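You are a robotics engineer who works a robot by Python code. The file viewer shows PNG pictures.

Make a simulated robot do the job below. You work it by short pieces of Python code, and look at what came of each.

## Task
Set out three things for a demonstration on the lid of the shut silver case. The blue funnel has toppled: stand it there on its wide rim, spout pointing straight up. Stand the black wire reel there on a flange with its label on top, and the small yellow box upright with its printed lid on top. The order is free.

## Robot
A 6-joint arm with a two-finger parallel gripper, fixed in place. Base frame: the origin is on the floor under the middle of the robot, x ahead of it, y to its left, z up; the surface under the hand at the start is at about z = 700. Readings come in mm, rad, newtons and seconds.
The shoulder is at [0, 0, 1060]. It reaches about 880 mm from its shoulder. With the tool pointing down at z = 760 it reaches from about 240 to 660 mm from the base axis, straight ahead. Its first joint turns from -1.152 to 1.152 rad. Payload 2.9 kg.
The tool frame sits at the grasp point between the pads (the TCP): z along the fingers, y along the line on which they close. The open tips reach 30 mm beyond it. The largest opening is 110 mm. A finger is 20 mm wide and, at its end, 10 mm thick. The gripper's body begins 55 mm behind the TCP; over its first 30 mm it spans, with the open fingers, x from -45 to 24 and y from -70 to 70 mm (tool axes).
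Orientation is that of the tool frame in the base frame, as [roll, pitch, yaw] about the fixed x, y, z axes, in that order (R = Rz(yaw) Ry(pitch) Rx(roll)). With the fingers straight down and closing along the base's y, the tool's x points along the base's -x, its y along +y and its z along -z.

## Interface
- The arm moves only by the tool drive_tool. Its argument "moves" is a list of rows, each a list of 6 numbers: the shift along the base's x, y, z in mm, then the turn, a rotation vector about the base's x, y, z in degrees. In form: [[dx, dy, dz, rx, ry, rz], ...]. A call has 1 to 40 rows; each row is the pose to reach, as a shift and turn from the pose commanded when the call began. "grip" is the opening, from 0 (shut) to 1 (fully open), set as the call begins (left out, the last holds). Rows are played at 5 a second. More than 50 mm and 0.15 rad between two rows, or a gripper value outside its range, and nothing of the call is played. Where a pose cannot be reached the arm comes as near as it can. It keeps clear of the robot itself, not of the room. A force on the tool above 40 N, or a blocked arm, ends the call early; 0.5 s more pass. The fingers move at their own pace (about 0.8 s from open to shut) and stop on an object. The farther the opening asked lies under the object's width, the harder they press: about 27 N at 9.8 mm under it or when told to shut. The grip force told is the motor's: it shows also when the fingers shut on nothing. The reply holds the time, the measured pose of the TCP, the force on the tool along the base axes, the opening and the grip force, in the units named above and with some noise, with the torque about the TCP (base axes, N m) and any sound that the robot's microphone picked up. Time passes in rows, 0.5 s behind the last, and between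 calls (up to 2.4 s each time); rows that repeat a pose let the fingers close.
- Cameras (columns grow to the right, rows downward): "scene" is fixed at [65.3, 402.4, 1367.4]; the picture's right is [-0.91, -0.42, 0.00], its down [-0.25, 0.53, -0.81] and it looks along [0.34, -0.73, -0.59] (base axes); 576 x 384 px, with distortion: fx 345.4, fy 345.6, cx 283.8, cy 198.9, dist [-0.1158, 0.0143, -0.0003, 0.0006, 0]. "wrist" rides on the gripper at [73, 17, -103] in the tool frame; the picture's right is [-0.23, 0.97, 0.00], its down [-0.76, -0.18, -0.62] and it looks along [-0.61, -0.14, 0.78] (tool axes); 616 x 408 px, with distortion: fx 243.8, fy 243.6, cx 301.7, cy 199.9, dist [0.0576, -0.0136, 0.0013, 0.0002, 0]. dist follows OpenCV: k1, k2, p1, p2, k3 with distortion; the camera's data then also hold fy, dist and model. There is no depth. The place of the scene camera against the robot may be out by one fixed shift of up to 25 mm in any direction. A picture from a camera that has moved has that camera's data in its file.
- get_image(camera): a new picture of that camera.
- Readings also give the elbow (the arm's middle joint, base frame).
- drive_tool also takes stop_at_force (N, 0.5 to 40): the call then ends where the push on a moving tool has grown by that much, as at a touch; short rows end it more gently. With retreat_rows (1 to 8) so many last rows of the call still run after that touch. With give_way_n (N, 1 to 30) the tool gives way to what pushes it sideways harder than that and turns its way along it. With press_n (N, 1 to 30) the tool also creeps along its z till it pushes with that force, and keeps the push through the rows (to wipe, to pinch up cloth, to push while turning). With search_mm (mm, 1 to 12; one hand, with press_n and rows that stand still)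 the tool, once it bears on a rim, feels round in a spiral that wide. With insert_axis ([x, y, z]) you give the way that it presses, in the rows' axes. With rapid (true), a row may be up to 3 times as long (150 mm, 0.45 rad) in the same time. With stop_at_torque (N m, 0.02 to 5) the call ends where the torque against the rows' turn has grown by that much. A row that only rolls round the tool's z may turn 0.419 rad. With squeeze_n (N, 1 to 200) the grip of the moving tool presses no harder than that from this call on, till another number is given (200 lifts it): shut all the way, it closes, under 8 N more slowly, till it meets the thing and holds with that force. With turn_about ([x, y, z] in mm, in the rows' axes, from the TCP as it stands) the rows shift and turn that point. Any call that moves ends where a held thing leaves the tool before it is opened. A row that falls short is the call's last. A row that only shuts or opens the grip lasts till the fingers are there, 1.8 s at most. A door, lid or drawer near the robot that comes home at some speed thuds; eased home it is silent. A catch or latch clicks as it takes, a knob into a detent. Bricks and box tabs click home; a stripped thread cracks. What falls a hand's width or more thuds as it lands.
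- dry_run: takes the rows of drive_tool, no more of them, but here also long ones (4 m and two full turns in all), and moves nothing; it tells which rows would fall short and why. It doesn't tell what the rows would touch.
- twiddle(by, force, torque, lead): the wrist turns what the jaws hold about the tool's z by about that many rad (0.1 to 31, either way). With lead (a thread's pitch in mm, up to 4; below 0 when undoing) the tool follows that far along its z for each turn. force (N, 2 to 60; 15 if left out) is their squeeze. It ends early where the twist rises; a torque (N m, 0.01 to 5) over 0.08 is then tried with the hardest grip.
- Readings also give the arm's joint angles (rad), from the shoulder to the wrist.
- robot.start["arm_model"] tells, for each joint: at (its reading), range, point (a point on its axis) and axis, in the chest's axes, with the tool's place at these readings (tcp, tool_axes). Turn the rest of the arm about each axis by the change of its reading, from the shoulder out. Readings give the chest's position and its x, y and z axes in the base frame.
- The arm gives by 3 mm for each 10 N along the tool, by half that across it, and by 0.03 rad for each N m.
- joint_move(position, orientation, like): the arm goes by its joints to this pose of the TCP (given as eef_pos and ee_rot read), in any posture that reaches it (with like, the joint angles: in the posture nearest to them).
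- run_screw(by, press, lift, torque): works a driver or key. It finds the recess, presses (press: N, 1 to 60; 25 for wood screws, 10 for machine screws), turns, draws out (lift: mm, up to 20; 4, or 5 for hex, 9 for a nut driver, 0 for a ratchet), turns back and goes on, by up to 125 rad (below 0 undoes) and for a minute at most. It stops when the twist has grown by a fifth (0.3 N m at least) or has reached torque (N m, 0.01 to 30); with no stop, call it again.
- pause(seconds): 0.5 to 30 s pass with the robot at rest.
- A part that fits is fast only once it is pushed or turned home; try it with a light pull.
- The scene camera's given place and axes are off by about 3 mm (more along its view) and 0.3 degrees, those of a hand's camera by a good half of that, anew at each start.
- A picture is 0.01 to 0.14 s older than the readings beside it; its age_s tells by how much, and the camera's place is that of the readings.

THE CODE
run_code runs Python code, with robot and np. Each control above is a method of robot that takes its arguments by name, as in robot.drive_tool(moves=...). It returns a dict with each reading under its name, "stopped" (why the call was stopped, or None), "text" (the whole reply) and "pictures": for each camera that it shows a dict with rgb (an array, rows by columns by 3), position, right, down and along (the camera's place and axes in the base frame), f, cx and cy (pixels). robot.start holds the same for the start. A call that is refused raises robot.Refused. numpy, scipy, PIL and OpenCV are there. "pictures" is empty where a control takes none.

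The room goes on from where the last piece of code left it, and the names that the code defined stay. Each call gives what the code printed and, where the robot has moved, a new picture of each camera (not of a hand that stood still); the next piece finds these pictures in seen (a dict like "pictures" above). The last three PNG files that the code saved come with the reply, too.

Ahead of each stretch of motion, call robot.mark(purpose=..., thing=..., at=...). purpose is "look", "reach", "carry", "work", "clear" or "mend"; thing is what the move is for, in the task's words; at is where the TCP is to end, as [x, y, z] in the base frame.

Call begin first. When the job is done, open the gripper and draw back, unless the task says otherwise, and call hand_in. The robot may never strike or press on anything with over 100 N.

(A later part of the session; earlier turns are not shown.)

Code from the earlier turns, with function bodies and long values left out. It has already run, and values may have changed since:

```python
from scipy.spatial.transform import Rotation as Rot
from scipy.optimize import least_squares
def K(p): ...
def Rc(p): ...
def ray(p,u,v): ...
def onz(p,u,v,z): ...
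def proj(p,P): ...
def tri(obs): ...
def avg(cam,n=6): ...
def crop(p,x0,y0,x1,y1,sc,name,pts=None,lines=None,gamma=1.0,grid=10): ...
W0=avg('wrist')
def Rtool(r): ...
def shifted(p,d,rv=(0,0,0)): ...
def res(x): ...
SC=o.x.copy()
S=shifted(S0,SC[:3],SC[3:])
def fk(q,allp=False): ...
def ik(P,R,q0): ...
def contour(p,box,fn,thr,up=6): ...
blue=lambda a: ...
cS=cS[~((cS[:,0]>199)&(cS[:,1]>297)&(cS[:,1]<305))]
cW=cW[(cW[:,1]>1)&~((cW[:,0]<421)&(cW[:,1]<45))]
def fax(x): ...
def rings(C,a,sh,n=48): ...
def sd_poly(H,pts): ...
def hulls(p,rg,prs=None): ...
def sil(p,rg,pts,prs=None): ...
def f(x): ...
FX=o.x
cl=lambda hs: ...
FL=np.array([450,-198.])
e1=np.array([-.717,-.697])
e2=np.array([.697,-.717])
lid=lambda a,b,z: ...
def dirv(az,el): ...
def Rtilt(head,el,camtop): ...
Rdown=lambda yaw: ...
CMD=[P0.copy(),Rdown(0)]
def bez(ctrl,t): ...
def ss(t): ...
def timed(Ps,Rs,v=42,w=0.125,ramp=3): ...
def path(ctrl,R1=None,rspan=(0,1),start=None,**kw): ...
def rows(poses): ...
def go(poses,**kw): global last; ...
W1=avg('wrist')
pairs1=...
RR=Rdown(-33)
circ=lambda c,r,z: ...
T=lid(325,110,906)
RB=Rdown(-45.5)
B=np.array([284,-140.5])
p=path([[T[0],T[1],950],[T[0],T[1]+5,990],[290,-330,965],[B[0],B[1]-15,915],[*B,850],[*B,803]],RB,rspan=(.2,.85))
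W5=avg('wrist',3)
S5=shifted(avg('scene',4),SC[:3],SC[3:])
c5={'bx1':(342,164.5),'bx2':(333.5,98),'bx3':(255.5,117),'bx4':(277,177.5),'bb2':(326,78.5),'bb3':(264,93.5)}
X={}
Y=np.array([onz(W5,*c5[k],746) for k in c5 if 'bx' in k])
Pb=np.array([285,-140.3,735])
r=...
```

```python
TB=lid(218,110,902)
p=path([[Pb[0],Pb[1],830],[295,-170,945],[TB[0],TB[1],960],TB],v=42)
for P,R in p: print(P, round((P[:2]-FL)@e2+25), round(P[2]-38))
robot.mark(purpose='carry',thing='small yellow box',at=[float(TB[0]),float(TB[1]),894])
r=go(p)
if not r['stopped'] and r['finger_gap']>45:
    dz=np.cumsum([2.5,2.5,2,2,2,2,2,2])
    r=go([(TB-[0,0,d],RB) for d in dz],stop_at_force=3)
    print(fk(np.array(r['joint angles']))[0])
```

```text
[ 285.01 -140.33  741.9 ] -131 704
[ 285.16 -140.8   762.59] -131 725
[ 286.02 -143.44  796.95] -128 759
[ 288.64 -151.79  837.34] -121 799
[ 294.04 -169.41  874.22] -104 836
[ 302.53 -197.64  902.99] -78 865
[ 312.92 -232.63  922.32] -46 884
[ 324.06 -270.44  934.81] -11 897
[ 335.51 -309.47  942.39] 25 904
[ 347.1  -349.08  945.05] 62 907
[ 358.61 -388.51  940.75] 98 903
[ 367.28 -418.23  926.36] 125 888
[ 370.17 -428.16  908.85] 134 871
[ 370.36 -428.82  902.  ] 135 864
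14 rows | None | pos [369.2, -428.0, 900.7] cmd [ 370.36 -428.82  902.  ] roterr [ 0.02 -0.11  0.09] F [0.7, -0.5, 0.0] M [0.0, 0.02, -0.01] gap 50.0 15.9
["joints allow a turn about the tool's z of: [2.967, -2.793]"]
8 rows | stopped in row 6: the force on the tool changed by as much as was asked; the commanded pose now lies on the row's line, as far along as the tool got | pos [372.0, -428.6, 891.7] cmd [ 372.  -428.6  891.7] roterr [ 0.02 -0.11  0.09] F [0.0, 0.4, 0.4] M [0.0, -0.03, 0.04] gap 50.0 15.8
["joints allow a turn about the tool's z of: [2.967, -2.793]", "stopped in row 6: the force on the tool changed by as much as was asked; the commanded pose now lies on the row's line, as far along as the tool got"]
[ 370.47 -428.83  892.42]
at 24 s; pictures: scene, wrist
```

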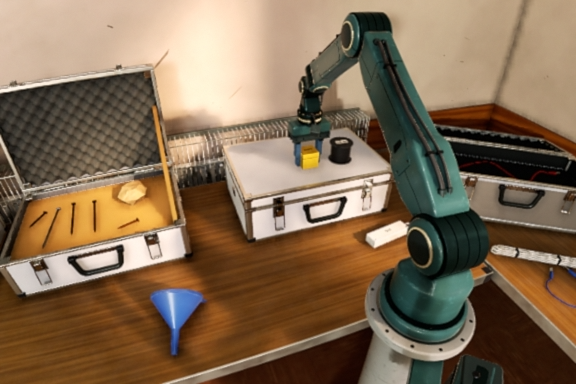

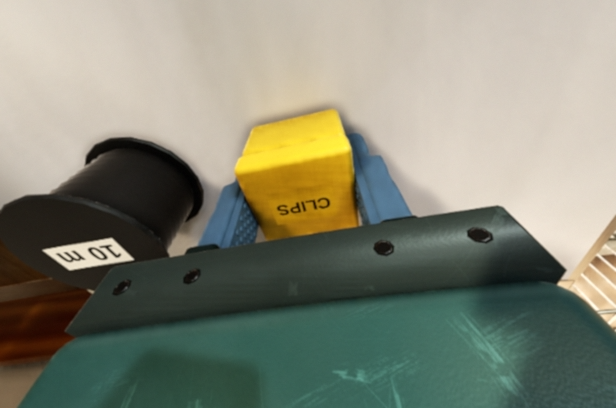

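```python
CMD[0]=np.array([TB[0],TB[1],892.2]);CMD[1]=RB
TH=72
RF=Rtilt(FX[3]-180,-FX[4]-TH,False);G=FX[:3]+fax(FX)*88-[0,0,3];PF=G-17*RF[:,2];PRE=PF-70*RF[:,2]
print(G,PF,PRE)
p=path([[TB[0],TB[1],945],[TB[0],TB[1]+5,985],[385,-200,975],[400,90,935],PRE-60*RF[:,2]+[8,0,15],PRE],RF,rspan=(.2,.85),v=46)
q=np.array(last['joint angles'])
for P,R in p:
    q,e=ik(P,R,q);print(P,q,round(e,1))
d=robot.dry_run(moves=rows(p))['text'];print(d)
if 'every row' in d:
    robot.mark(purpose='clear',thing='small yellow box',at=[float(TB[0]),float(TB[1]),960])
    r=go([(CMD[0].copy(),RB)],grip=0.61)
    if r['finger_gap']>62:
        robot.mark(purpose='reach',thing='blue funnel',at=[*map(float,PF)])
        r=go(p)
```

```text
[438.12 139.25 718.32] [432.59 148.57 731.41] [409.82 186.98 785.33]
[ 370.36 -428.79  899.78] [ 0.86  0.88  0.    1.35  0.    0.91 -0.06] 0.0
[ 370.39 -428.1   922.49] [ 0.86  0.85  0.    1.34  0.    0.95 -0.06] 0.0
[ 370.97 -417.45  958.21] [ 0.84  0.78  0.    1.36  0.    1.01 -0.05] 0.0
[ 373.52 -376.5   975.3 ] [0.79 0.68 0.   1.48 0.   0.98 0.  ] 0.0
[ 376.4  -331.25  978.13] [0.72 0.61 0.   1.61 0.   0.92 0.07] 0.0
[ 379.25 -285.89  977.22] [0.64 0.54 0.   1.74 0.01 0.84 0.15] 0.0
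[ 382.02 -240.6   974.48] [0.55 0.48 0.   1.87 0.03 0.74 0.25] 0.0
[ 384.69 -195.38  970.62] [0.43 0.42 0.   1.99 0.08 0.61 0.36] 0.0
[ 387.25 -150.23  965.93] [0.28 0.38 0.   2.09 0.15 0.49 0.5 ] 0.0
[ 389.67 -105.19  960.25] [0.11 0.37 0.   2.17 0.25 0.38 0.67] 0.0
[391.92 -60.32 953.27] [-0.08  0.39  0.    2.22  0.36  0.31  0.85] 0.0
[393.93 -15.74 944.62] [-0.27  0.44  0.    2.23  0.49  0.28  1.04] 0.0
[395.66  28.39 933.85] [-0.44  0.51  0.    2.2   0.59  0.3   1.21] 0.0
[397.01  71.78 920.38] [-0.58  0.6   0.    2.14  0.68  0.34  1.34] 0.0
[397.96 113.91 903.37] [-0.69  0.7   0.    2.05  0.74  0.4   1.42] 0.0
[398.96 153.42 881.01] [-0.77  0.79  0.    1.95  0.76  0.45  1.48] 0.0
[401.07 185.63 849.39] [-0.82  0.9   0.    1.85  0.76  0.48  1.52] 0.0
[405.13 195.62 813.75] [-0.82  0.99  0.    1.79  0.75  0.46  1.55] 0.0
[408.59 190.23 792.06] [-0.81  1.04  0.    1.77  0.74  0.42  1.56] 0.0
[409.82 186.98 785.33] [-0.8   1.06  0.    1.77  0.73  0.41  1.57] 0.0
every row is in reach
1 rows | None | pos [372.0, -428.6, 891.7] cmd [ 370.36 -428.82  892.2 ] roterr [ 0.02 -0.11  0.09] F [-0.2, -0.5, 0.1] M [0.0, 0.03, 0.0] gap 67.3 0.1
['mean force: [-0.14, -0.16, -0.05]', "joints allow a turn about the tool's z of: [2.967, -2.793]"]
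20 rows | None | pos [409.1, 187.6, 784.6] cmd [409.82 186.98 785.33] roterr [-0.05  0.05 -0.23] F [0.2, 0.0, -0.5] M [-0.03, 0.04, 0.02] gap 67.3 0.0
["joints allow a turn about the tool's z of: [1.396, -4.538]"]
at 29 s; pictures: scene, wrist
```

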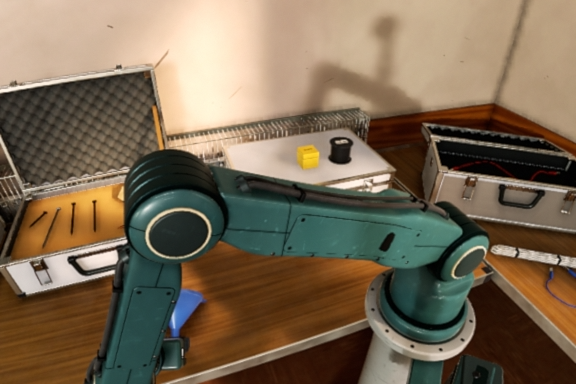

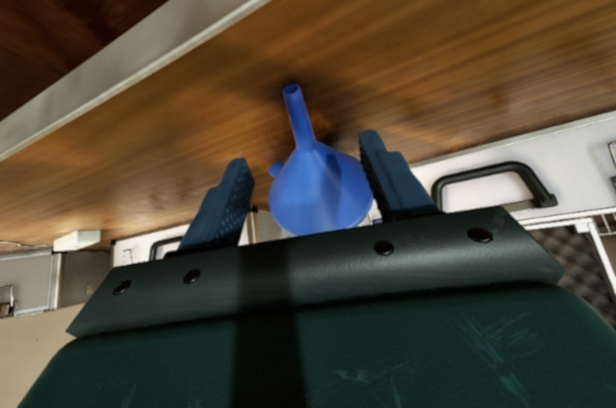

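```python
W6=avg('wrist',5);S6=shifted(avg('scene',4),SC[:3],SC[3:]);r6=last
c6=contour(W6,(255,70,390,245),blue,0.08)[::10]
rg=rings(FX[:3],fax(FX),FX[5:])
crop(W6,245,70,395,245,6,'a.png',pts=c6,lines=cl(hulls(W6,rg)))
crop(S6,135,275,225,370,8,'b.png',lines=cl(hulls(S,rg)))
print(W6['position']-Rtool(last)@np.array([73,17,-103]),fk(np.array(last['joint angles']))[0])
```

```text
[409.57 190.14 783.49] [409.66 187.67 783.88]
at 29 s; pictures: a.png, b.png
```

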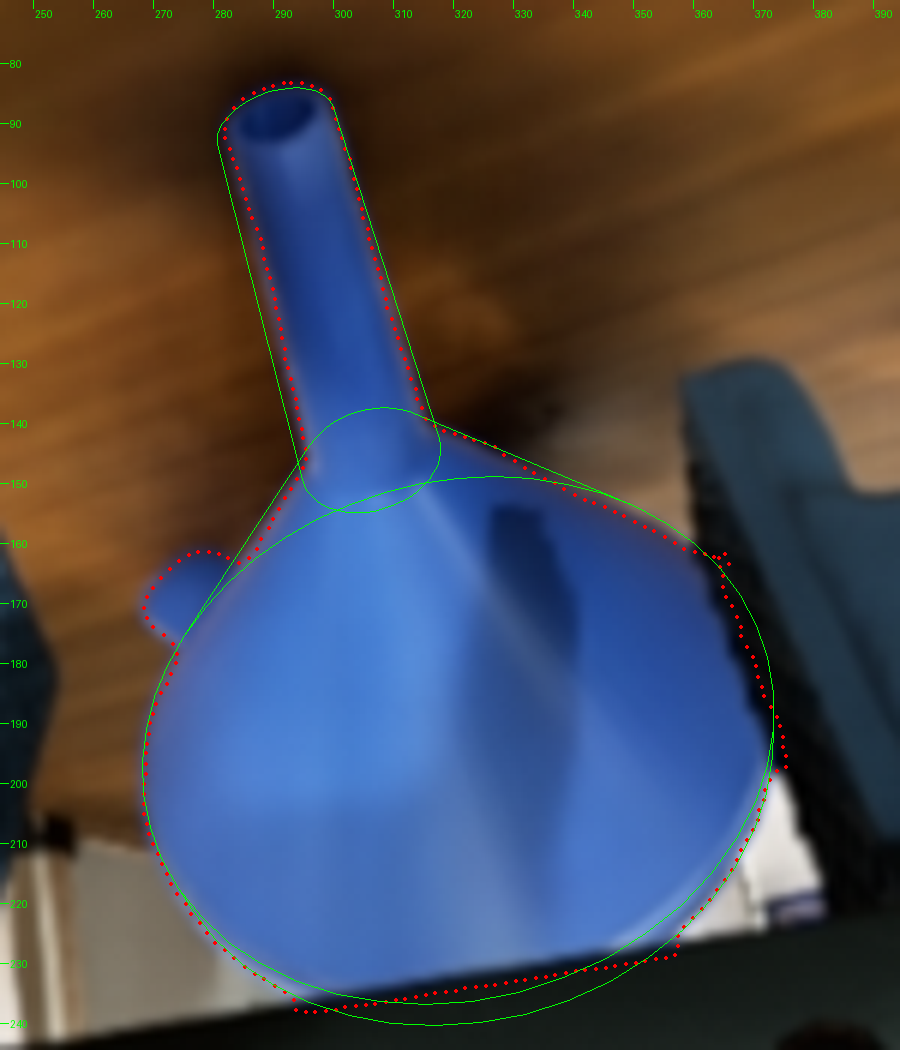

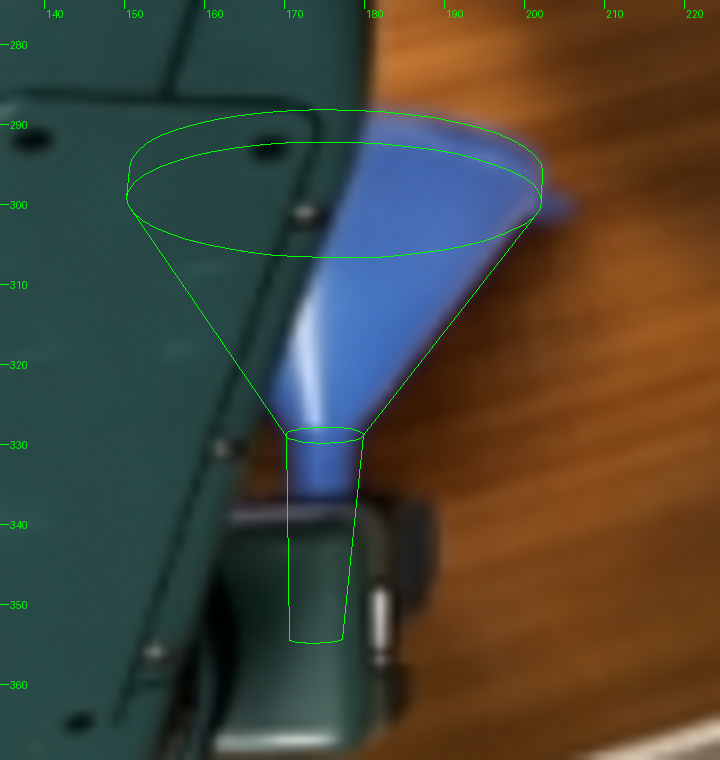

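```python
m=~((c6[:,0]>358)&(c6[:,1]<201))&~((c6[:,1]>224)&(c6[:,0]>291))&~((c6[:,0]<286)&(c6[:,1]>158)&(c6[:,1]<179))
c6m=c6[m]
def f(x):
    rg=rings(x[:3],fax(x),x[5:11]); return np.r_[sil(shifted(S,x[12:15]),rg,cS)-x[11],sil(shifted(W0,x[15:18]),rg,cW)-x[11],sil(W6,rg,c6m)-x[11],x[12:15]/3,x[15:18]/1.5]
o=least_squares(f,np.r_[FX,.5,[.1]*6],loss='soft_l1',f_scale=.5,x_scale=1.0);FY=o.x;print(FY,np.std(o.fun))
rg=rings(FY[:3],fax(FY),FY[5:11]);print([r[:,2].min() for r in rg],[r.mean(0) for r in rg])
crop(W6,245,70,395,245,6,'a.png',pts=c6m,lines=cl(hulls(W6,rg)))
# finger corners as a check of the wrist camera
Rl=Rtool(r6);Pl=np.array(r6['eef_pos'])
g=r6['finger_gap']/2
crop(W6,160,110,460,270,4,'b.png',gamma=.6,lines=[proj(W6,np.array([[10,y,-30],[10,y,30],[-10,y,30],[-10,y,-30]])@Rl.T+Pl) for y in(g,-g)],grid=20)
print(Rl.T@(W6['position']-Pl))
```

```text
[477.78  71.98 754.61 120.22 -23.07  54.65   4.82  71.16   7.27 122.17
   5.07   1.29  -1.09   1.37  -0.7   -0.37   1.08   1.19] 0.35003425526842097
[np.float64(704.3394614858524), np.float64(702.4510312764115), np.float64(720.0319475818839), np.float64(702.0647981206272)] [array([477.78,  71.98, 754.61]), array([475.55,  75.81, 752.72]), array([444.83, 128.54, 726.72]), array([421.21, 169.1 , 706.72])]
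[  75.21   18.7  -103.39]
at 29 s; pictures: a.png, b.png
```

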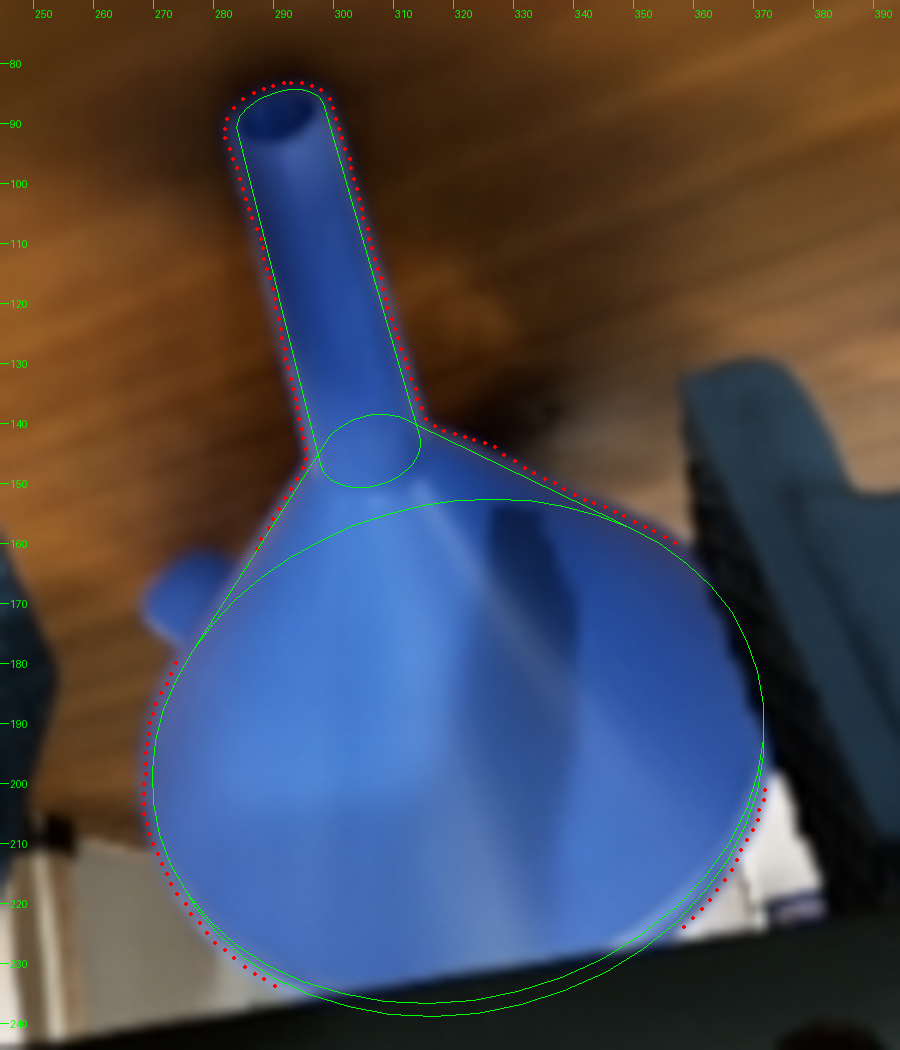

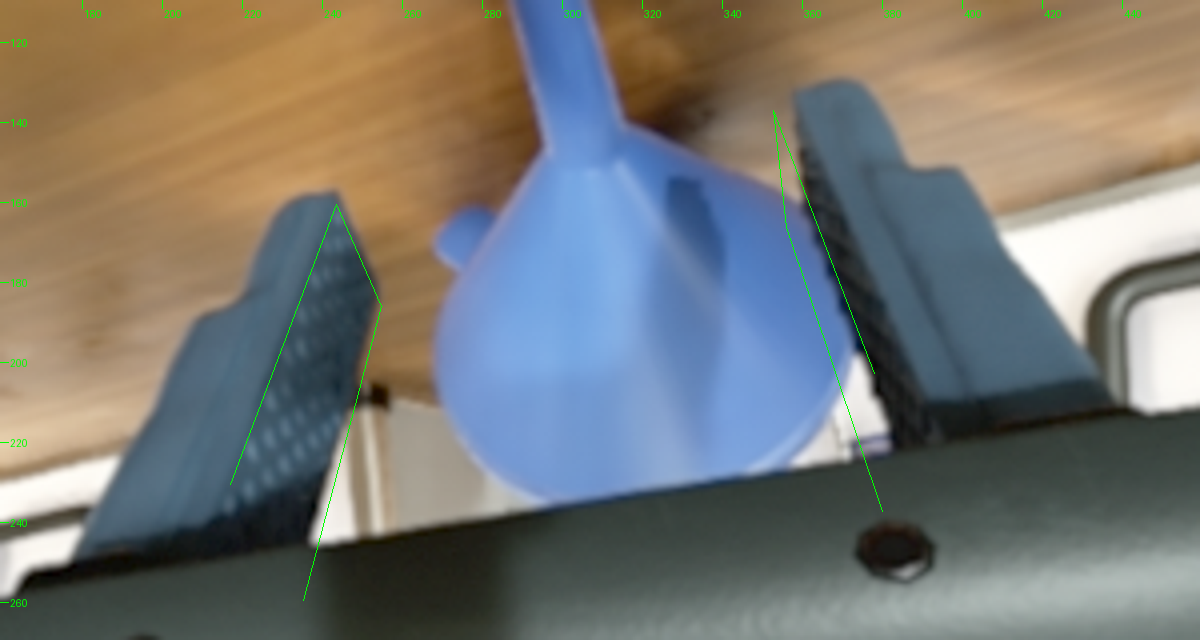

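```python
PF=np.array([432.4,147.3,734.])
robot.mark(purpose='reach',thing='blue funnel',at=[*map(float,PF)])
r=go(path([PF],v=20,ramp=2),grip=0.35)
W7=avg('wrist',4);r7=r
crop(W7,200,20,440,260,4,'a.png',lines=cl(hulls(W7,rg)),grid=20)
print(W7['position']-Rtool(last)@np.array([73,17,-103]),fk(np.array(last['joint angles']))[0])
```

```text
6 rows | None | pos [432.0, 148.5, 733.6] cmd [432.4 147.3 734. ] roterr [-0.18  0.03 -0.04] F [0.9, 1.0, 0.1] M [0.0, 0.03, -0.01] gap 38.0 0.0
["joints allow a turn about the tool's z of: [1.396, -4.538]"]
[432.07 148.33 733.85] [432.12 147.52 733.11]
at 31 s; pictures: scene, wrist, a.png
```

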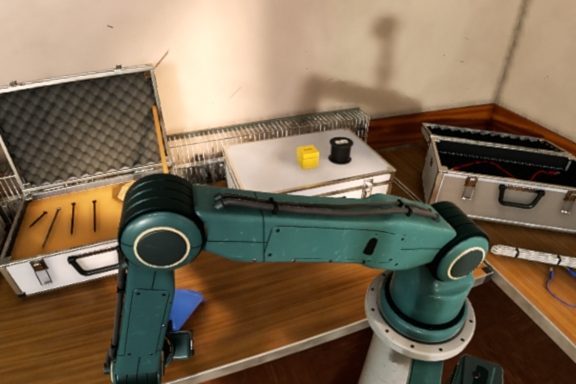

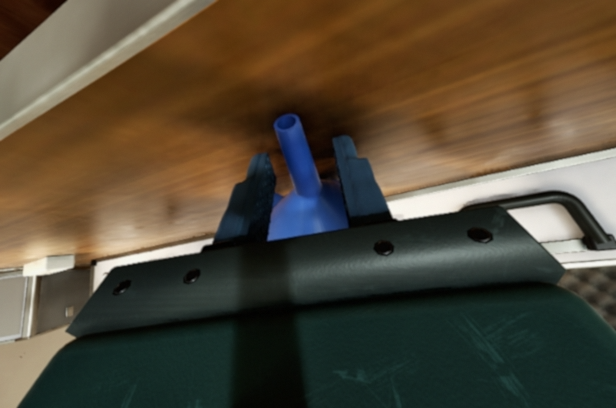

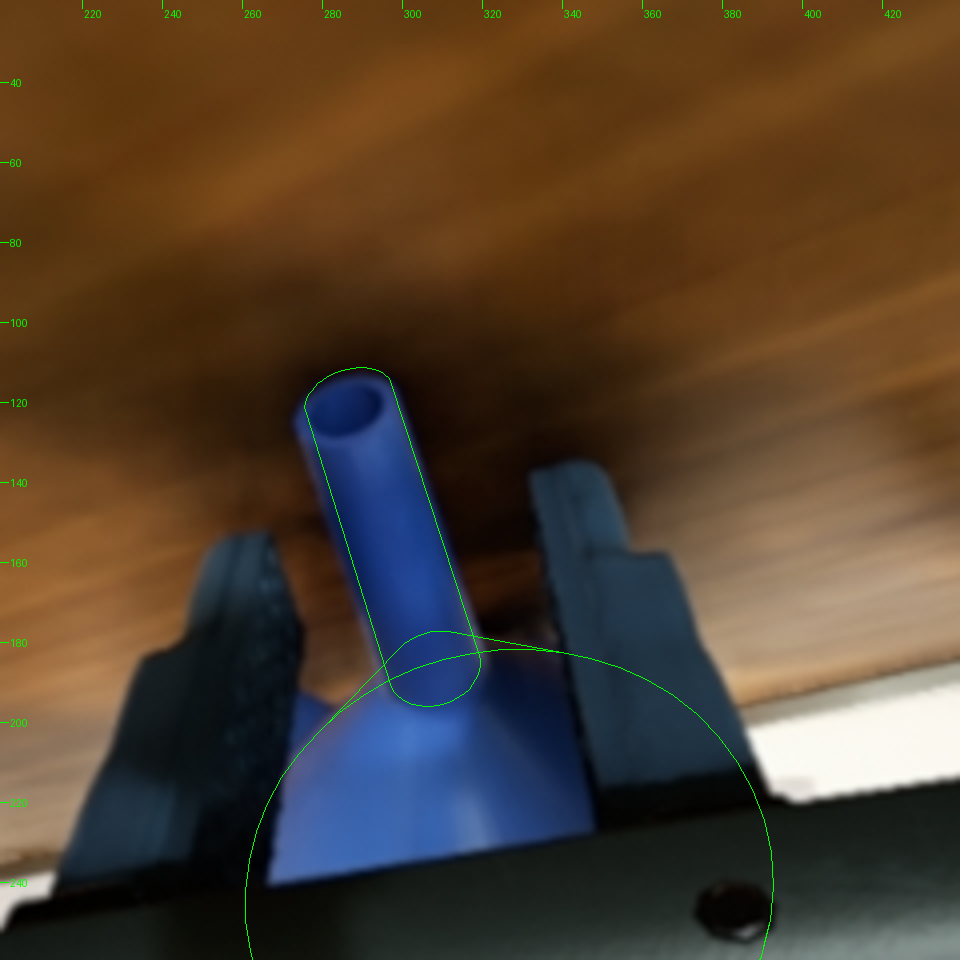

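```python
r=go([(PF,RF)],grip=0,squeeze_n=26)
W8=avg('wrist',4);r8=r;S8=shifted(avg('scene',3),SC[:3],SC[3:])
crop(W8,200,60,440,260,4,'a.png',lines=cl(hulls(W8,rg)),grid=20,gamma=.7)
crop(S8,135,275,225,370,8,'b.png',lines=cl(hulls(S,rg)))
```

```text
1 rows | None | pos [432.0, 148.4, 733.5] cmd [432.4 147.3 734. ] roterr [-0.18  0.03  0.08] F [0.9, -0.3, -0.3] M [-0.05, 0.01, -0.01] gap 17.0 26.9
['mean force: [0.12, -0.25, 0.01]', "joints allow a turn about the tool's z of: [1.396, -4.538]"]
at 32 s; pictures: scene, wrist, a.png, b.png
```

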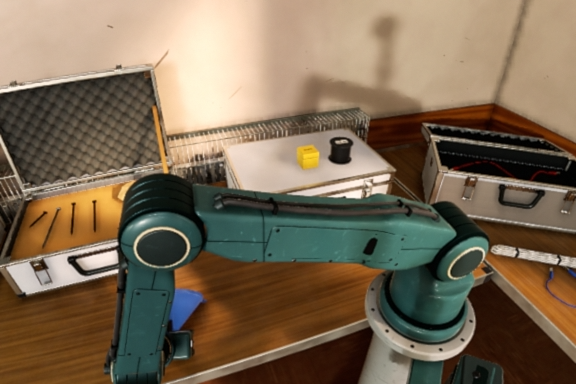

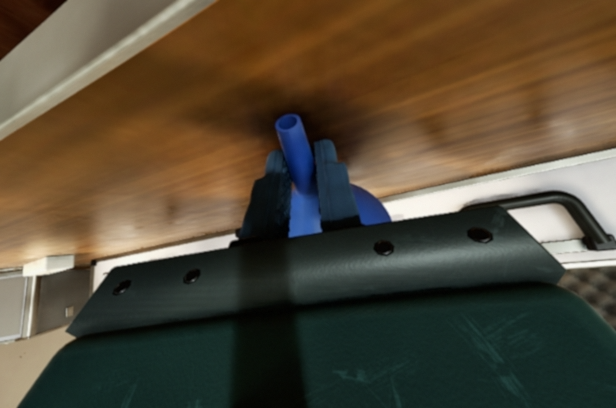

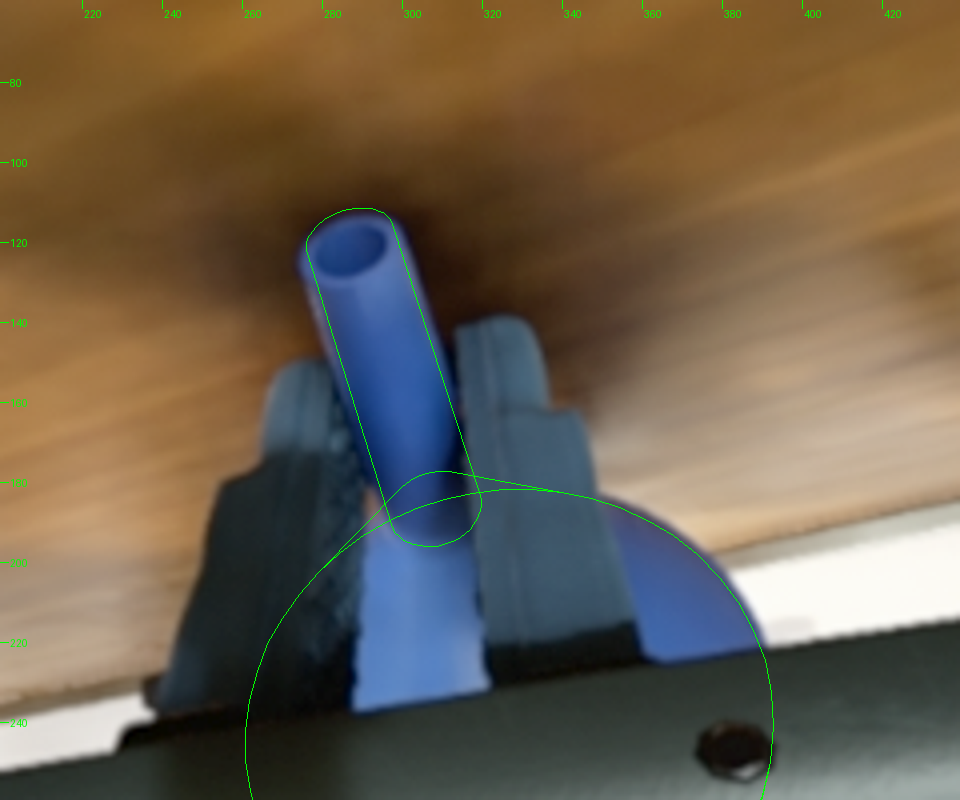

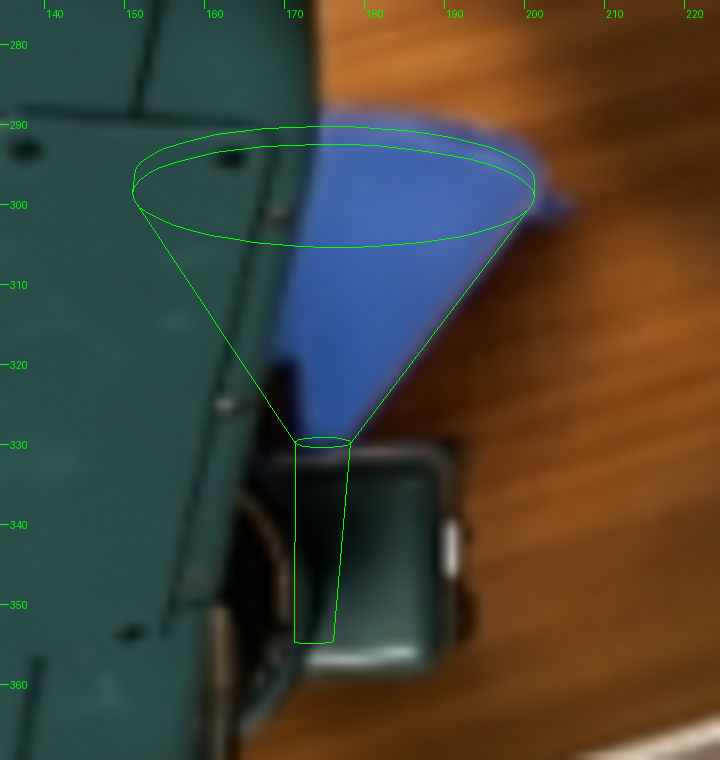

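```python
SH=np.array([55.5,7,72,8.7,124,6])
aw=dirv(120.4,-22.8);Cw=np.array([421.2,169.1,707.2])-aw*124
at=RF.T@aw;Ct=RF.T@(Cw-np.array([432.1,148.3,733.6]));print(at,Ct)
def upright(at,head):
    R=Rtilt(head,-18,True);v=R@at;ax=np.cross(v,[0,0,1]);
    return Rot.from_rotvec(ax/np.linalg.norm(ax)*np.arcsin(np.linalg.norm(ax))).as_matrix()@R
RP=upright(at,-41);TF=lid(98,110,856);PP=TF-RP@Ct;print(RP,PP)
PH=PP+[0,0,22]
qa,_=ik(PF,RF,last['joint angles']);qb,e=ik(PH,RP,[.6,.7,0,2.1,0,-1,0]);print(qa,qb,e)
def carry(ctrl,span):
    t=np.linspace(0,1,300);Ps=bez(ctrl,t);d=np.r_[0,np.cumsum(np.linalg.norm(np.diff(Ps,axis=0),axis=1))];d/=d[-1]
    u=ss((d-span[0])/(span[1]-span[0]))
    Rs=Rot.from_matrix([fk(qa+(qb-qa)*k)[1] for k in u])
    p=timed(Ps,Rs,v=40,w=.135);p[-1]=(p[-1][0],RP);return p
p=carry([PF,PF+[0,0,110],[470,90,965],[500,-140,1025],PH+[0,5,55],PH],(.05,.93))
q=qa
for P,R in p:
    q,e=ik(P,R,q);F=np.vstack(rings(P+R@Ct,R@at,SH+[15,0,0,0,0,0]));cam=P+R@[73,17,-103]
    print(P.round(),q,round(e,1),'funnel zmin',round(F[:,2].min()),'e2max',round(((F[:,:2]-FL)@e2).max()),'cam',cam.round(),'ax',R@at)
print(robot.dry_run(moves=rows(p))['text'])
```

```text
[ 0.96  0.   -0.29] [-83.79   0.71  41.27]
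[[ 0.22 -0.66  0.72]
 [-0.19 -0.75 -0.63]
 [ 0.96  0.   -0.29]] [ 445.62 -334.34  948.15]
[-0.7   1.18  0.    1.73  0.71  0.28  1.55] [ 0.56  0.7   0.    2.19  0.28 -1.   -2.86] 9.425078106071931e-12
[432. 147. 741.] [-0.7   1.16  0.    1.74  0.72  0.29  1.54] 0.0 funnel zmin 695 e2max -140 cam [385. 261. 773.] ax [-0.47  0.8  -0.39]
[433. 147. 760.] [-0.7   1.11  0.    1.77  0.72  0.3   1.53] 0.0 funnel zmin 714 e2max -139 cam [385. 260. 793.] ax [-0.47  0.8  -0.39]
[434. 144. 793.] [-0.69  1.03  0.    1.81  0.73  0.33  1.48] 0.0 funnel zmin 747 e2max -137 cam [385. 257. 826.] ax [-0.48  0.79 -0.39]
[438. 137. 832.] [-0.67  0.93  0.    1.86  0.73  0.34  1.33] 0.0 funnel zmin 784 e2max -130 cam [381. 246. 865.] ax [-0.57  0.73 -0.37]
[443. 128. 862.] [-0.65  0.84  0.    1.9   0.72  0.34  1.15] 0.0 funnel zmin 812 e2max -122 cam [376. 230. 897.] ax [-0.67  0.65 -0.36]
[448. 117. 885.] [-0.62  0.78  0.    1.93  0.71  0.33  0.97] 0.0 funnel zmin 832 e2max -111 cam [371. 213. 920.] ax [-0.76  0.56 -0.33]
[452. 106. 903.] [-0.58  0.72  0.    1.95  0.69  0.32  0.8 ] 0.0 funnel zmin 848 e2max -98 cam [367. 193. 940.] ax [-0.84  0.45 -0.31]
[457.  94. 919.] [-0.55  0.68  0.    1.97  0.68  0.3   0.64] 0.0 funnel zmin 861 e2max -84 cam [363. 172. 956.] ax [-0.9   0.34 -0.28]
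[461.  81. 932.] [-0.52  0.64  0.    2.    0.67  0.27  0.47] 0.0 funnel zmin 871 e2max -71 cam [361. 149. 971.] ax [-0.94  0.22 -0.25]
[465.  68. 943.] [-0.48  0.6   0.    2.02  0.65  0.24  0.31] 0.0 funnel zmin 879 e2max -59 cam [359. 126. 983.] ax [-0.97  0.09 -0.22]
[469.  55. 953.] [-0.45  0.57  0.    2.04  0.64  0.21  0.14] 0.0 funnel zmin 886 e2max -48 cam [358. 102. 994.] ax [-0.98 -0.03 -0.18]
[472.  41. 961.] [-0.41  0.54  0.    2.06  0.62  0.17 -0.02] 0.0 funnel zmin 891 e2max -39 cam [ 357.   77. 1004.] ax [-0.98 -0.15 -0.15]
[474.  27. 969.] [-0.37  0.52  0.    2.08  0.61  0.13 -0.18] 0.0 funnel zmin 894 e2max -31 cam [ 358.   53. 1014.] ax [-0.96 -0.27 -0.1 ]
[477.  13. 976.] [-0.34  0.5   0.    2.1   0.6   0.08 -0.33] 0.0 funnel zmin 897 e2max -25 cam [ 360.   29. 1022.] ax [-0.92 -0.38 -0.05]
[479.  -2. 982.] [-0.3   0.48  0.    2.12  0.58  0.04 -0.49] 0.0 funnel zmin 898 e2max -19 cam [ 362.    6. 1031.] ax [-0.88 -0.48  0.01]
[481. -16. 987.] [-0.27  0.46  0.    2.14  0.57 -0.01 -0.64] 0.0 funnel zmin 898 e2max -14 cam [ 365.  -17. 1039.] ax [-0.82 -0.56  0.07]
[482. -31. 992.] [-0.23  0.45  0.    2.16  0.57 -0.06 -0.8 ] 0.0 funnel zmin 898 e2max -10 cam [ 368.  -38. 1047.] ax [-0.76 -0.63  0.14]
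[483. -46. 996.] [-0.2   0.44  0.    2.17  0.56 -0.11 -0.95] 0.0 funnel zmin 896 e2max -5 cam [ 371.  -58. 1055.] ax [-0.69 -0.68  0.22]
[ 484.  -61. 1000.] [-0.16  0.44  0.    2.19  0.56 -0.17 -1.09] 0.0 funnel zmin 895 e2max 1 cam [ 375.  -77. 1063.] ax [-0.63 -0.72  0.31]
[ 485.  -76. 1003.] [-0.12  0.44  0.    2.21  0.56 -0.22 -1.24] 0.0 funnel zmin 893 e2max 7 cam [ 379.  -95. 1071.] ax [-0.56 -0.73  0.4 ]
[ 485.  -92. 1006.] [-0.09  0.44  0.    2.22  0.56 -0.28 -1.38] 0.0 funnel zmin 892 e2max 15 cam [ 382. -111. 1080.] ax [-0.49 -0.72  0.49]
[ 484. -108. 1009.] [-0.05  0.44  0.    2.23  0.56 -0.34 -1.52] 0.0 funnel zmin 891 e2max 24 cam [ 385. -126. 1087.] ax [-0.42 -0.7   0.58]
[ 483. -125. 1012.] [-0.02  0.45  0.    2.25  0.57 -0.4  -1.66] 0.0 funnel zmin 892 e2max 35 cam [ 388. -140. 1095.] ax [-0.36 -0.65  0.67]
[ 482. -142. 1014.] [ 0.02  0.46  0.    2.26  0.58 -0.46 -1.79] 0.0 funnel zmin 893 e2max 47 cam [ 390. -152. 1102.] ax [-0.3  -0.59  0.75]
[ 480. -160. 1016.] [ 0.06  0.47  0.    2.26  0.59 -0.52 -1.92] 0.0 funnel zmin 896 e2max 61 cam [ 392. -165. 1108.] ax [-0.24 -0.51  0.83]
[ 478. -179. 1018.] [ 0.11  0.48  0.    2.27  0.59 -0.59 -2.06] 0.0 funnel zmin 901 e2max 76 cam [ 393. -177. 1114.] ax [-0.19 -0.41  0.89]
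[ 474. -201. 1020.] [ 0.16  0.5   0.    2.27  0.6  -0.65 -2.19] 0.0 funnel zmin 907 e2max 93 cam [ 394. -189. 1118.] ax [-0.13 -0.31  0.94]
[ 470. -226. 1020.] [ 0.22  0.52  0.    2.27  0.59 -0.73 -2.34] 0.0 funnel zmin 914 e2max 113 cam [ 394. -205. 1120.] ax [-0.08 -0.19  0.98]
[ 463. -259. 1019.] [ 0.31  0.55  0.    2.26  0.55 -0.81 -2.51] 0.0 funnel zmin 921 e2max 136 cam [ 391. -228. 1119.] ax [-0.03 -0.07  1.  ]
[ 454. -297. 1011.] [ 0.43  0.58  0.    2.23  0.44 -0.89 -2.71] 0.0 funnel zmin 918 e2max 160 cam [ 385. -259. 1111.] ax [-0. -0.  1.]
[ 448. -324.  994.] [ 0.53  0.63  0.    2.2   0.31 -0.94 -2.83] 0.0 funnel zmin 902 e2max 175 cam [ 378. -286. 1094.] ax [-0.  0.  1.]
[ 446. -333.  977.] [ 0.56  0.68  0.    2.19  0.28 -0.99 -2.86] 0.0 funnel zmin 885 e2max 180 cam [ 376. -295. 1076.] ax [-0.  0.  1.]
[ 446. -334.  970.] [ 0.56  0.7   0.    2.19  0.28 -1.   -2.86] 0.0 funnel zmin 878 e2max 180 cam [ 376. -296. 1070.] ax [-0. -0.  1.]
would fall short: row 28, 29, 30, 31, 32, 33 (row 28: joint 6 at its end (1 is at the shoulder); short by 0.0 mm and 0.593 rad; another posture of the arm reaches the last pose)
at 32 s; pictures: scene, wrist
```

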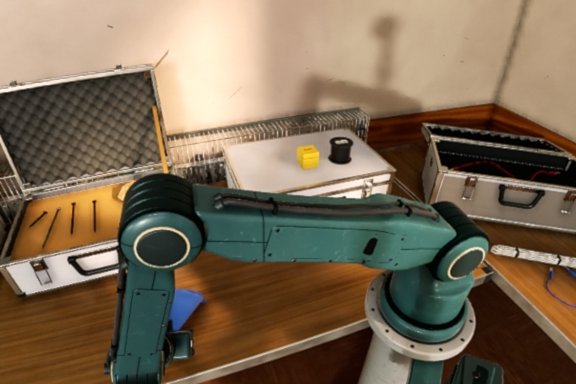

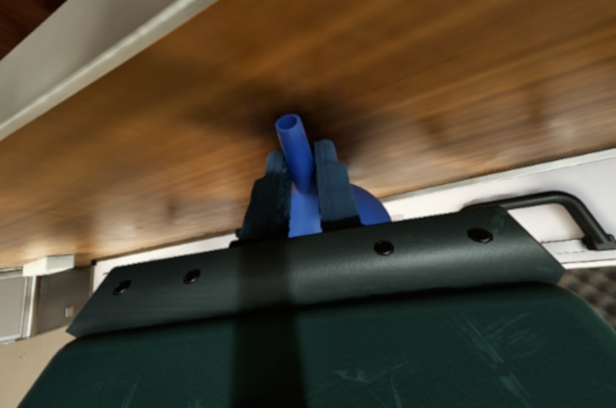

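```python
for hd in (-34,-31,-28,-25,-20):
    R=upright(at,hd);print(hd,*ik(TF-R@Ct,R,[.7,.7,0,2.1,-.3,-1,2.7]))
RP=upright(at,-26);PP=TF-RP@Ct;PH=PP+[0,0,20];print(PP)
qb,e=ik(PH,RP,[.7,.7,0,2.1,-.3,-1,2.7]);print(qa,qb,e)
p=carry([PF,PF+[0,0,110],[460,90,965],[490,-140,1020],PH+[0,5,50],PH],(.05,.93))
q=qa
for P,R in p:
    q,e=ik(P,R,q);F=np.vstack(rings(P+R@Ct,R@at,SH+[15,0,0,0,0,0]));cam=P+R@[73,17,-103]
    print(P.round(),q,round(e,1),'zmin',round(F[:,2].min()),'e2max',round(((F[:,:2]-FL)@e2).max()),'cam',cam.round(),'ax',R@at)
print(robot.dry_run(moves=rows(p))['text'])
# strut and lid of the open case
print(tri([(S,175,221),(W0,364,150)]),[ (onz(S,153,105,z)[:2]-FL)@np.c_[e1,e2] for z in (950,1000,1050)])
```

```text
-34 [ 0.71  0.76  0.    2.18 -0.24 -1.06  2.9 ] 4.776235898821884e-13
-31 [ 0.78  0.78  0.    2.17 -0.45 -1.03  2.68] 2.424349649581735e-13
-28 [ 0.83  0.79  0.    2.16 -0.61 -0.98  2.51] 4.436666524850964e-13
-25 [ 0.87  0.81  0.    2.15 -0.73 -0.93  2.38] 2.2611364553866268e-13
-20 [ 0.93  0.83  0.    2.12 -0.87 -0.82  2.23] 6.580792770716825e-13
[ 443.18 -337.5   948.15]
[-0.7   1.18  0.    1.73  0.71  0.28  1.55] [ 0.85  0.74  0.    2.16 -0.65 -0.91  2.48] 2.6403018593959046e-13
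[432. 147. 741.] [-0.7   1.16  0.    1.74  0.72  0.29  1.54] 0.0 zmin 694 e2max -140 cam [385. 261. 773.] ax [-0.47  0.8  -0.39]
[433. 147. 760.] [-0.7   1.12  0.    1.77  0.72  0.3   1.53] 0.0 zmin 714 e2max -139 cam [385. 260. 793.] ax [-0.47  0.8  -0.39]
[434. 144. 792.] [-0.69  1.03  0.    1.81  0.72  0.33  1.5 ] 0.0 zmin 746 e2max -137 cam [387. 258. 826.] ax [-0.46  0.8  -0.38]
[437. 137. 831.] [-0.66  0.92  0.    1.86  0.7   0.35  1.5 ] 0.0 zmin 780 e2max -130 cam [393. 251. 869.] ax [-0.43  0.83 -0.35]
[441. 126. 868.] [-0.61  0.8   0.    1.91  0.64  0.37  1.52] 0.0 zmin 810 e2max -119 cam [403. 238. 915.] ax [-0.37  0.89 -0.29]
[446. 110. 897.] [-0.54  0.7   0.    1.95  0.57  0.37  1.57] 0.0 zmin 832 e2max -104 cam [415. 220. 954.] ax [-0.29  0.94 -0.21]
[451.  93. 919.] [-0.47  0.62  0.    1.98  0.5   0.36  1.62] 0.0 zmin 845 e2max -88 cam [426. 199. 985.] ax [-0.2   0.97 -0.13]
[456.  76. 936.] [-0.39  0.55  0.    2.    0.43  0.34  1.68] 0.0 zmin 855 e2max -73 cam [ 436.  178. 1010.] ax [-0.12  0.99 -0.04]
[460.  59. 949.] [-0.32  0.5   0.    2.03  0.36  0.31  1.75] 0.0 zmin 860 e2max -58 cam [ 444.  155. 1032.] ax [-0.04  1.    0.05]
[463.  42. 960.] [-0.25  0.46  0.    2.05  0.29  0.28  1.82] 0.0 zmin 864 e2max -45 cam [ 451.  131. 1050.] ax [0.04 0.99 0.13]
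[466.  25. 968.] [-0.18  0.43  0.    2.08  0.22  0.23  1.89] 0.0 zmin 867 e2max -33 cam [ 456.  107. 1065.] ax [0.12 0.97 0.22]
[469.   8. 976.] [-0.11  0.4   0.    2.1   0.16  0.18  1.96] 0.0 zmin 868 e2max -21 cam [ 460.   83. 1078.] ax [0.19 0.93 0.3 ]
[471.  -9. 982.] [-0.04  0.38  0.    2.13  0.1   0.12  2.03] 0.0 zmin 870 e2max -11 cam [ 462.   59. 1090.] ax [0.25 0.89 0.39]
[472. -25. 988.] [0.03 0.36 0.   2.15 0.05 0.05 2.1 ] 0.0 zmin 871 e2max -2 cam [ 463.   34. 1100.] ax [0.3  0.83 0.47]
[474. -42. 992.] [ 0.09  0.35  0.    2.18  0.   -0.02  2.16] 0.0 zmin 873 e2max 7 cam [ 462.   10. 1108.] ax [0.34 0.77 0.55]
[475. -59. 996.] [ 0.15  0.35  0.    2.2  -0.04 -0.09  2.23] 0.0 zmin 875 e2max 16 cam [ 460.  -14. 1114.] ax [0.36 0.69 0.62]
[ 475.  -76. 1000.] [ 0.2   0.35  0.    2.23 -0.08 -0.18  2.3 ] 0.0 zmin 877 e2max 24 cam [ 456.  -38. 1120.] ax [0.38 0.61 0.69]
[ 475.  -94. 1003.] [ 0.25  0.35  0.    2.25 -0.11 -0.26  2.37] 0.0 zmin 880 e2max 33 cam [ 451.  -61. 1124.] ax [0.38 0.53 0.76]
[ 475. -112. 1006.] [ 0.3   0.36  0.    2.27 -0.14 -0.35  2.44] 0.0 zmin 884 e2max 42 cam [ 445.  -85. 1127.] ax [0.37 0.45 0.82]
[ 475. -131. 1008.] [ 0.35  0.38  0.    2.29 -0.16 -0.45  2.51] 0.0 zmin 888 e2max 52 cam [ 438. -108. 1128.] ax [0.34 0.36 0.87]
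[ 473. -151. 1010.] [ 0.39  0.39  0.    2.3  -0.18 -0.54  2.58] 0.0 zmin 893 e2max 64 cam [ 430. -131. 1128.] ax [0.3  0.28 0.91]
[ 471. -172. 1012.] [ 0.44  0.42  0.    2.31 -0.2  -0.64  2.65] 0.0 zmin 899 e2max 77 cam [ 420. -155. 1128.] ax [0.25 0.21 0.95]
[ 468. -196. 1014.] [ 0.49  0.45  0.    2.32 -0.22 -0.73  2.72] 0.0 zmin 906 e2max 92 cam [ 410. -179. 1126.] ax [0.19 0.14 0.97]
[ 464. -224. 1015.] [ 0.54  0.48  0.    2.31 -0.24 -0.82  2.78] 0.0 zmin 912 e2max 111 cam [ 398. -207. 1122.] ax [0.12 0.07 0.99]
[ 458. -261. 1013.] [ 0.63  0.53  0.    2.29 -0.31 -0.89  2.79] 0.0 zmin 917 e2max 135 cam [ 385. -243. 1116.] ax [0.04 0.02 1.  ]
[ 451. -298. 1006.] [ 0.73  0.59  0.    2.24 -0.44 -0.91  2.7 ] 0.0 zmin 914 e2max 158 cam [ 374. -279. 1106.] ax [0. 0. 1.]
[ 445. -326.  991.] [ 0.81  0.66  0.    2.19 -0.56 -0.89  2.57] 0.0 zmin 899 e2max 174 cam [ 368. -307. 1091.] ax [-0.  0.  1.]
[ 443. -336.  975.] [ 0.85  0.72  0.    2.17 -0.63 -0.9   2.5 ] 0.0 zmin 882 e2max 180 cam [ 366. -317. 1074.] ax [-0.  0.  1.]
[ 443. -338.  968.] [ 0.85  0.74  0.    2.16 -0.65 -0.91  2.48] 0.0 zmin 876 e2max 180 cam [ 366. -318. 1068.] ax [ 0. -0.  1.]
every row is in reach
(array([596.28, -87.73, 813.23]), [np.float64(0.46696828982583405), np.float64(0.4669682898256444)]) [array([-195.43,  514.25]), array([-189.13,  372.05]), array([-182.83,  229.84])]
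at 32 s; pictures: scene, wrist
```

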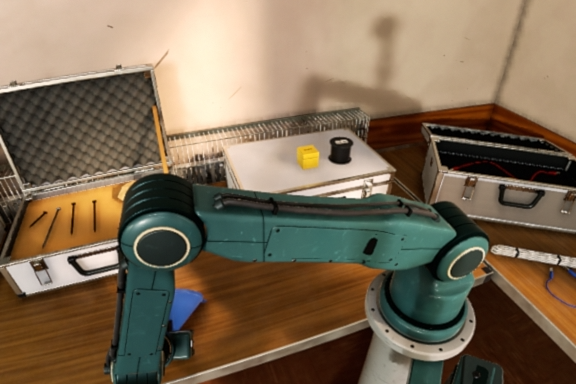

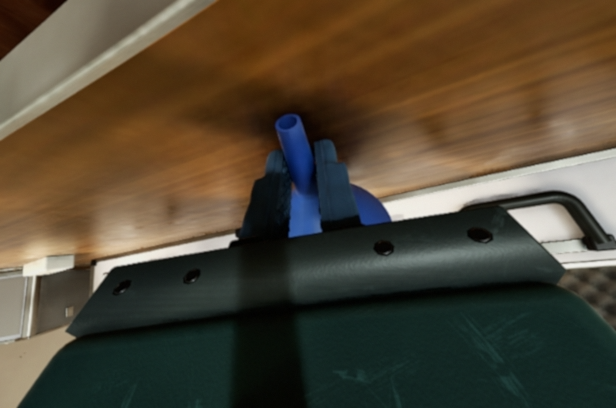

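```python
RP=upright(at,-28);PP=TF-RP@Ct;PH=PP+[0,0,20]
qb,e=ik(PH,RP,[.7,.7,0,2.1,-.3,-1,2.7])
p=carry([PF,PF+[0,0,110],[455,90,965],[485,-140,1025],PH+[0,5,50],PH],(.05,.96))
strut=np.linspace([596,-88,813],lid(-183,230,1050),40)
q=qa;Q=[];D=[]
for P,R in p:
    q,e=ik(P,R,q);Q.append(q);F=np.vstack(rings(P+R@Ct,R@at,SH+[15,0,0,0,0,0]))
    D.append(np.linalg.norm(F[:,None]-strut[None],axis=2).min())
print(np.max(Q,0),np.min(Q,0),min(D))
d=robot.dry_run(moves=rows(p))['text'];print(d)
if 'every row' in d and min(D)>40:
    robot.mark(purpose='carry',thing='blue funnel',at=[*map(float,PP)])
    r=go(p)
    W9=avg('wrist',4);r9=r;S9=shifted(avg('scene',6),SC[:3],SC[3:])
    rg9=rings(np.array(r['eef_pos'])+Rtool(r)@Ct,Rtool(r)@at,SH)
    crop(W9,200,60,440,260,4,'a.png',lines=cl(hulls(W8,rg)),grid=20,gamma=.7)
    crop(S9,220,90,330,190,9,'b.png',lines=cl(hulls(S9,rg9)))
```

```text
[0.82 1.17 0.   2.31 0.72 0.36 2.81] [-0.7   0.33  0.    1.74 -0.56 -0.95  1.5 ] 118.46615782985764
every row is in reach
29 rows | None | pos [442.9, -337.5, 968.0] cmd [ 443.45 -337.05  968.15] roterr [-0.08 -0.02  0.05] F [-0.1, -0.8, -0.2] M [0.01, -0.04, 0.0] gap 17.0 27.0
["joints allow a turn about the tool's z of: [0.349, -5.585]"]
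at 38 s; pictures: scene, wrist, a.png, b.png
```

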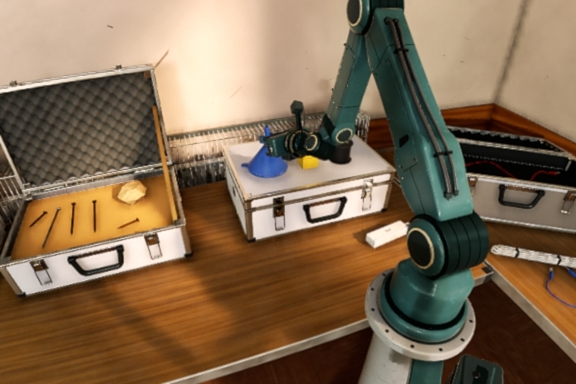

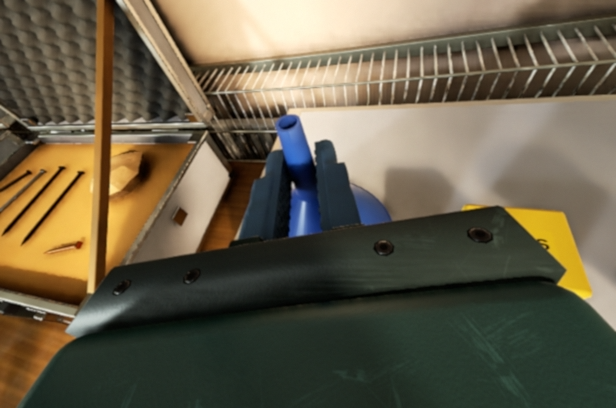

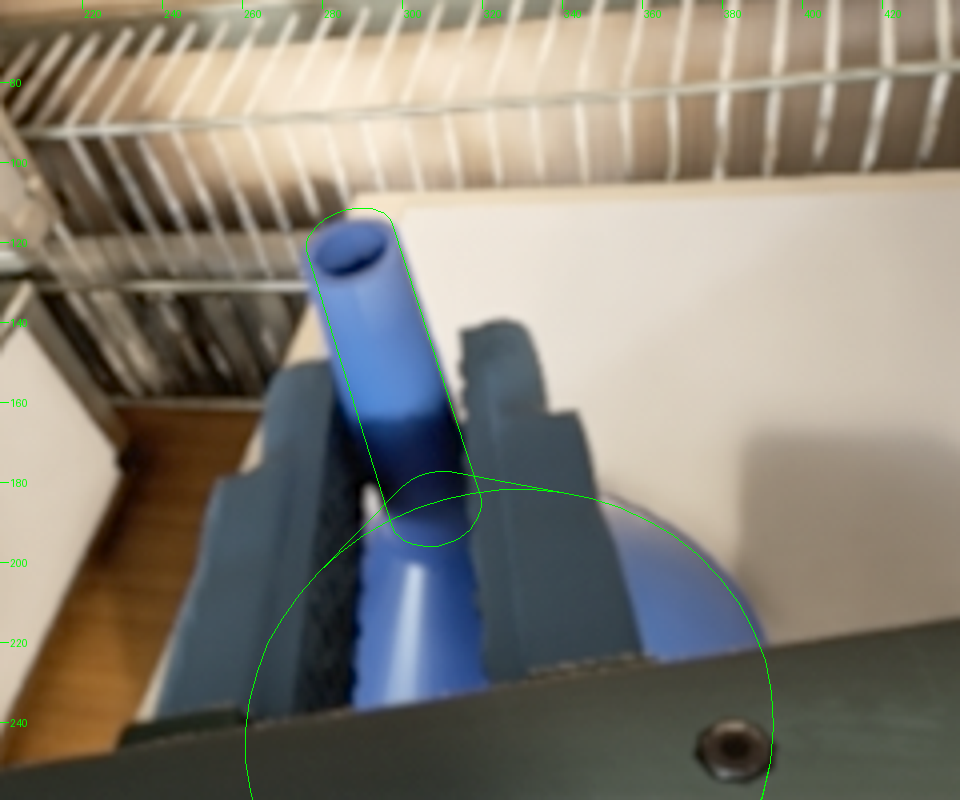

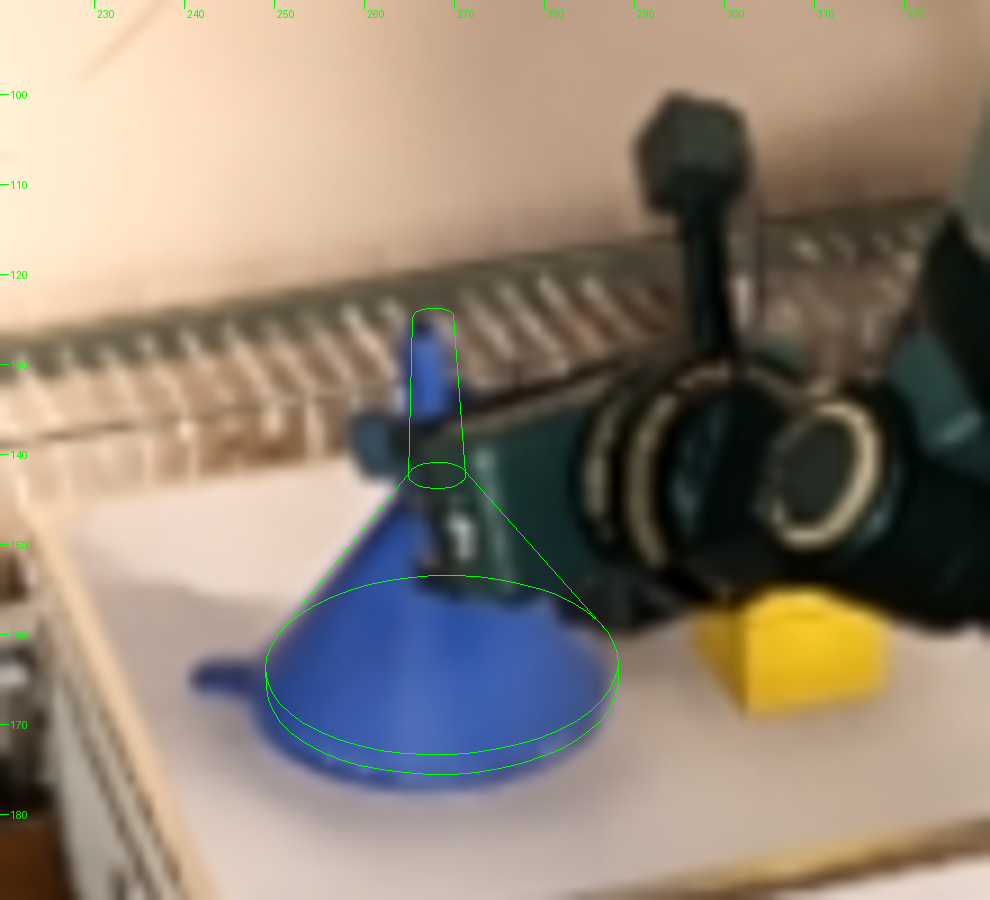

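```python
dz=np.cumsum([4.5,4.5,4,3,2,2,2,2,2,2])
r=go([(PH-[0,0,d],RP) for d in dz],stop_at_force=3)
print(fk(np.array(r['joint angles']))[0])
W10=avg('wrist',4);S10=shifted(avg('scene',6),SC[:3],SC[3:])
rg9=rings(np.array(r['eef_pos'])+Rtool(r)@Ct,Rtool(r)@at,SH)
crop(W10,200,60,440,260,4,'a.png',lines=cl(hulls(W8,rg)),grid=20,gamma=.7)
crop(S10,220,90,360,190,8,'b.png')
```

```text
10 rows | stopped in row 6: the force on the tool changed by as much as was asked; the commanded pose now lies on the row's line, as far along as the tool got | pos [443.0, -336.5, 955.1] cmd [ 443.  -336.5  955.1] roterr [-0.11 -0.07  0.05] F [0.2, -0.3, 1.1] M [-0.01, -0.01, -0.01] gap 17.0 26.9
["joints allow a turn about the tool's z of: [0.349, -5.411]", "stopped in row 6: the force on the tool changed by as much as was asked; the commanded pose now lies on the row's line, as far along as the tool got"]
[ 443.18 -337.26  953.86]
at 40 s; pictures: scene, wrist, a.png, b.png
```

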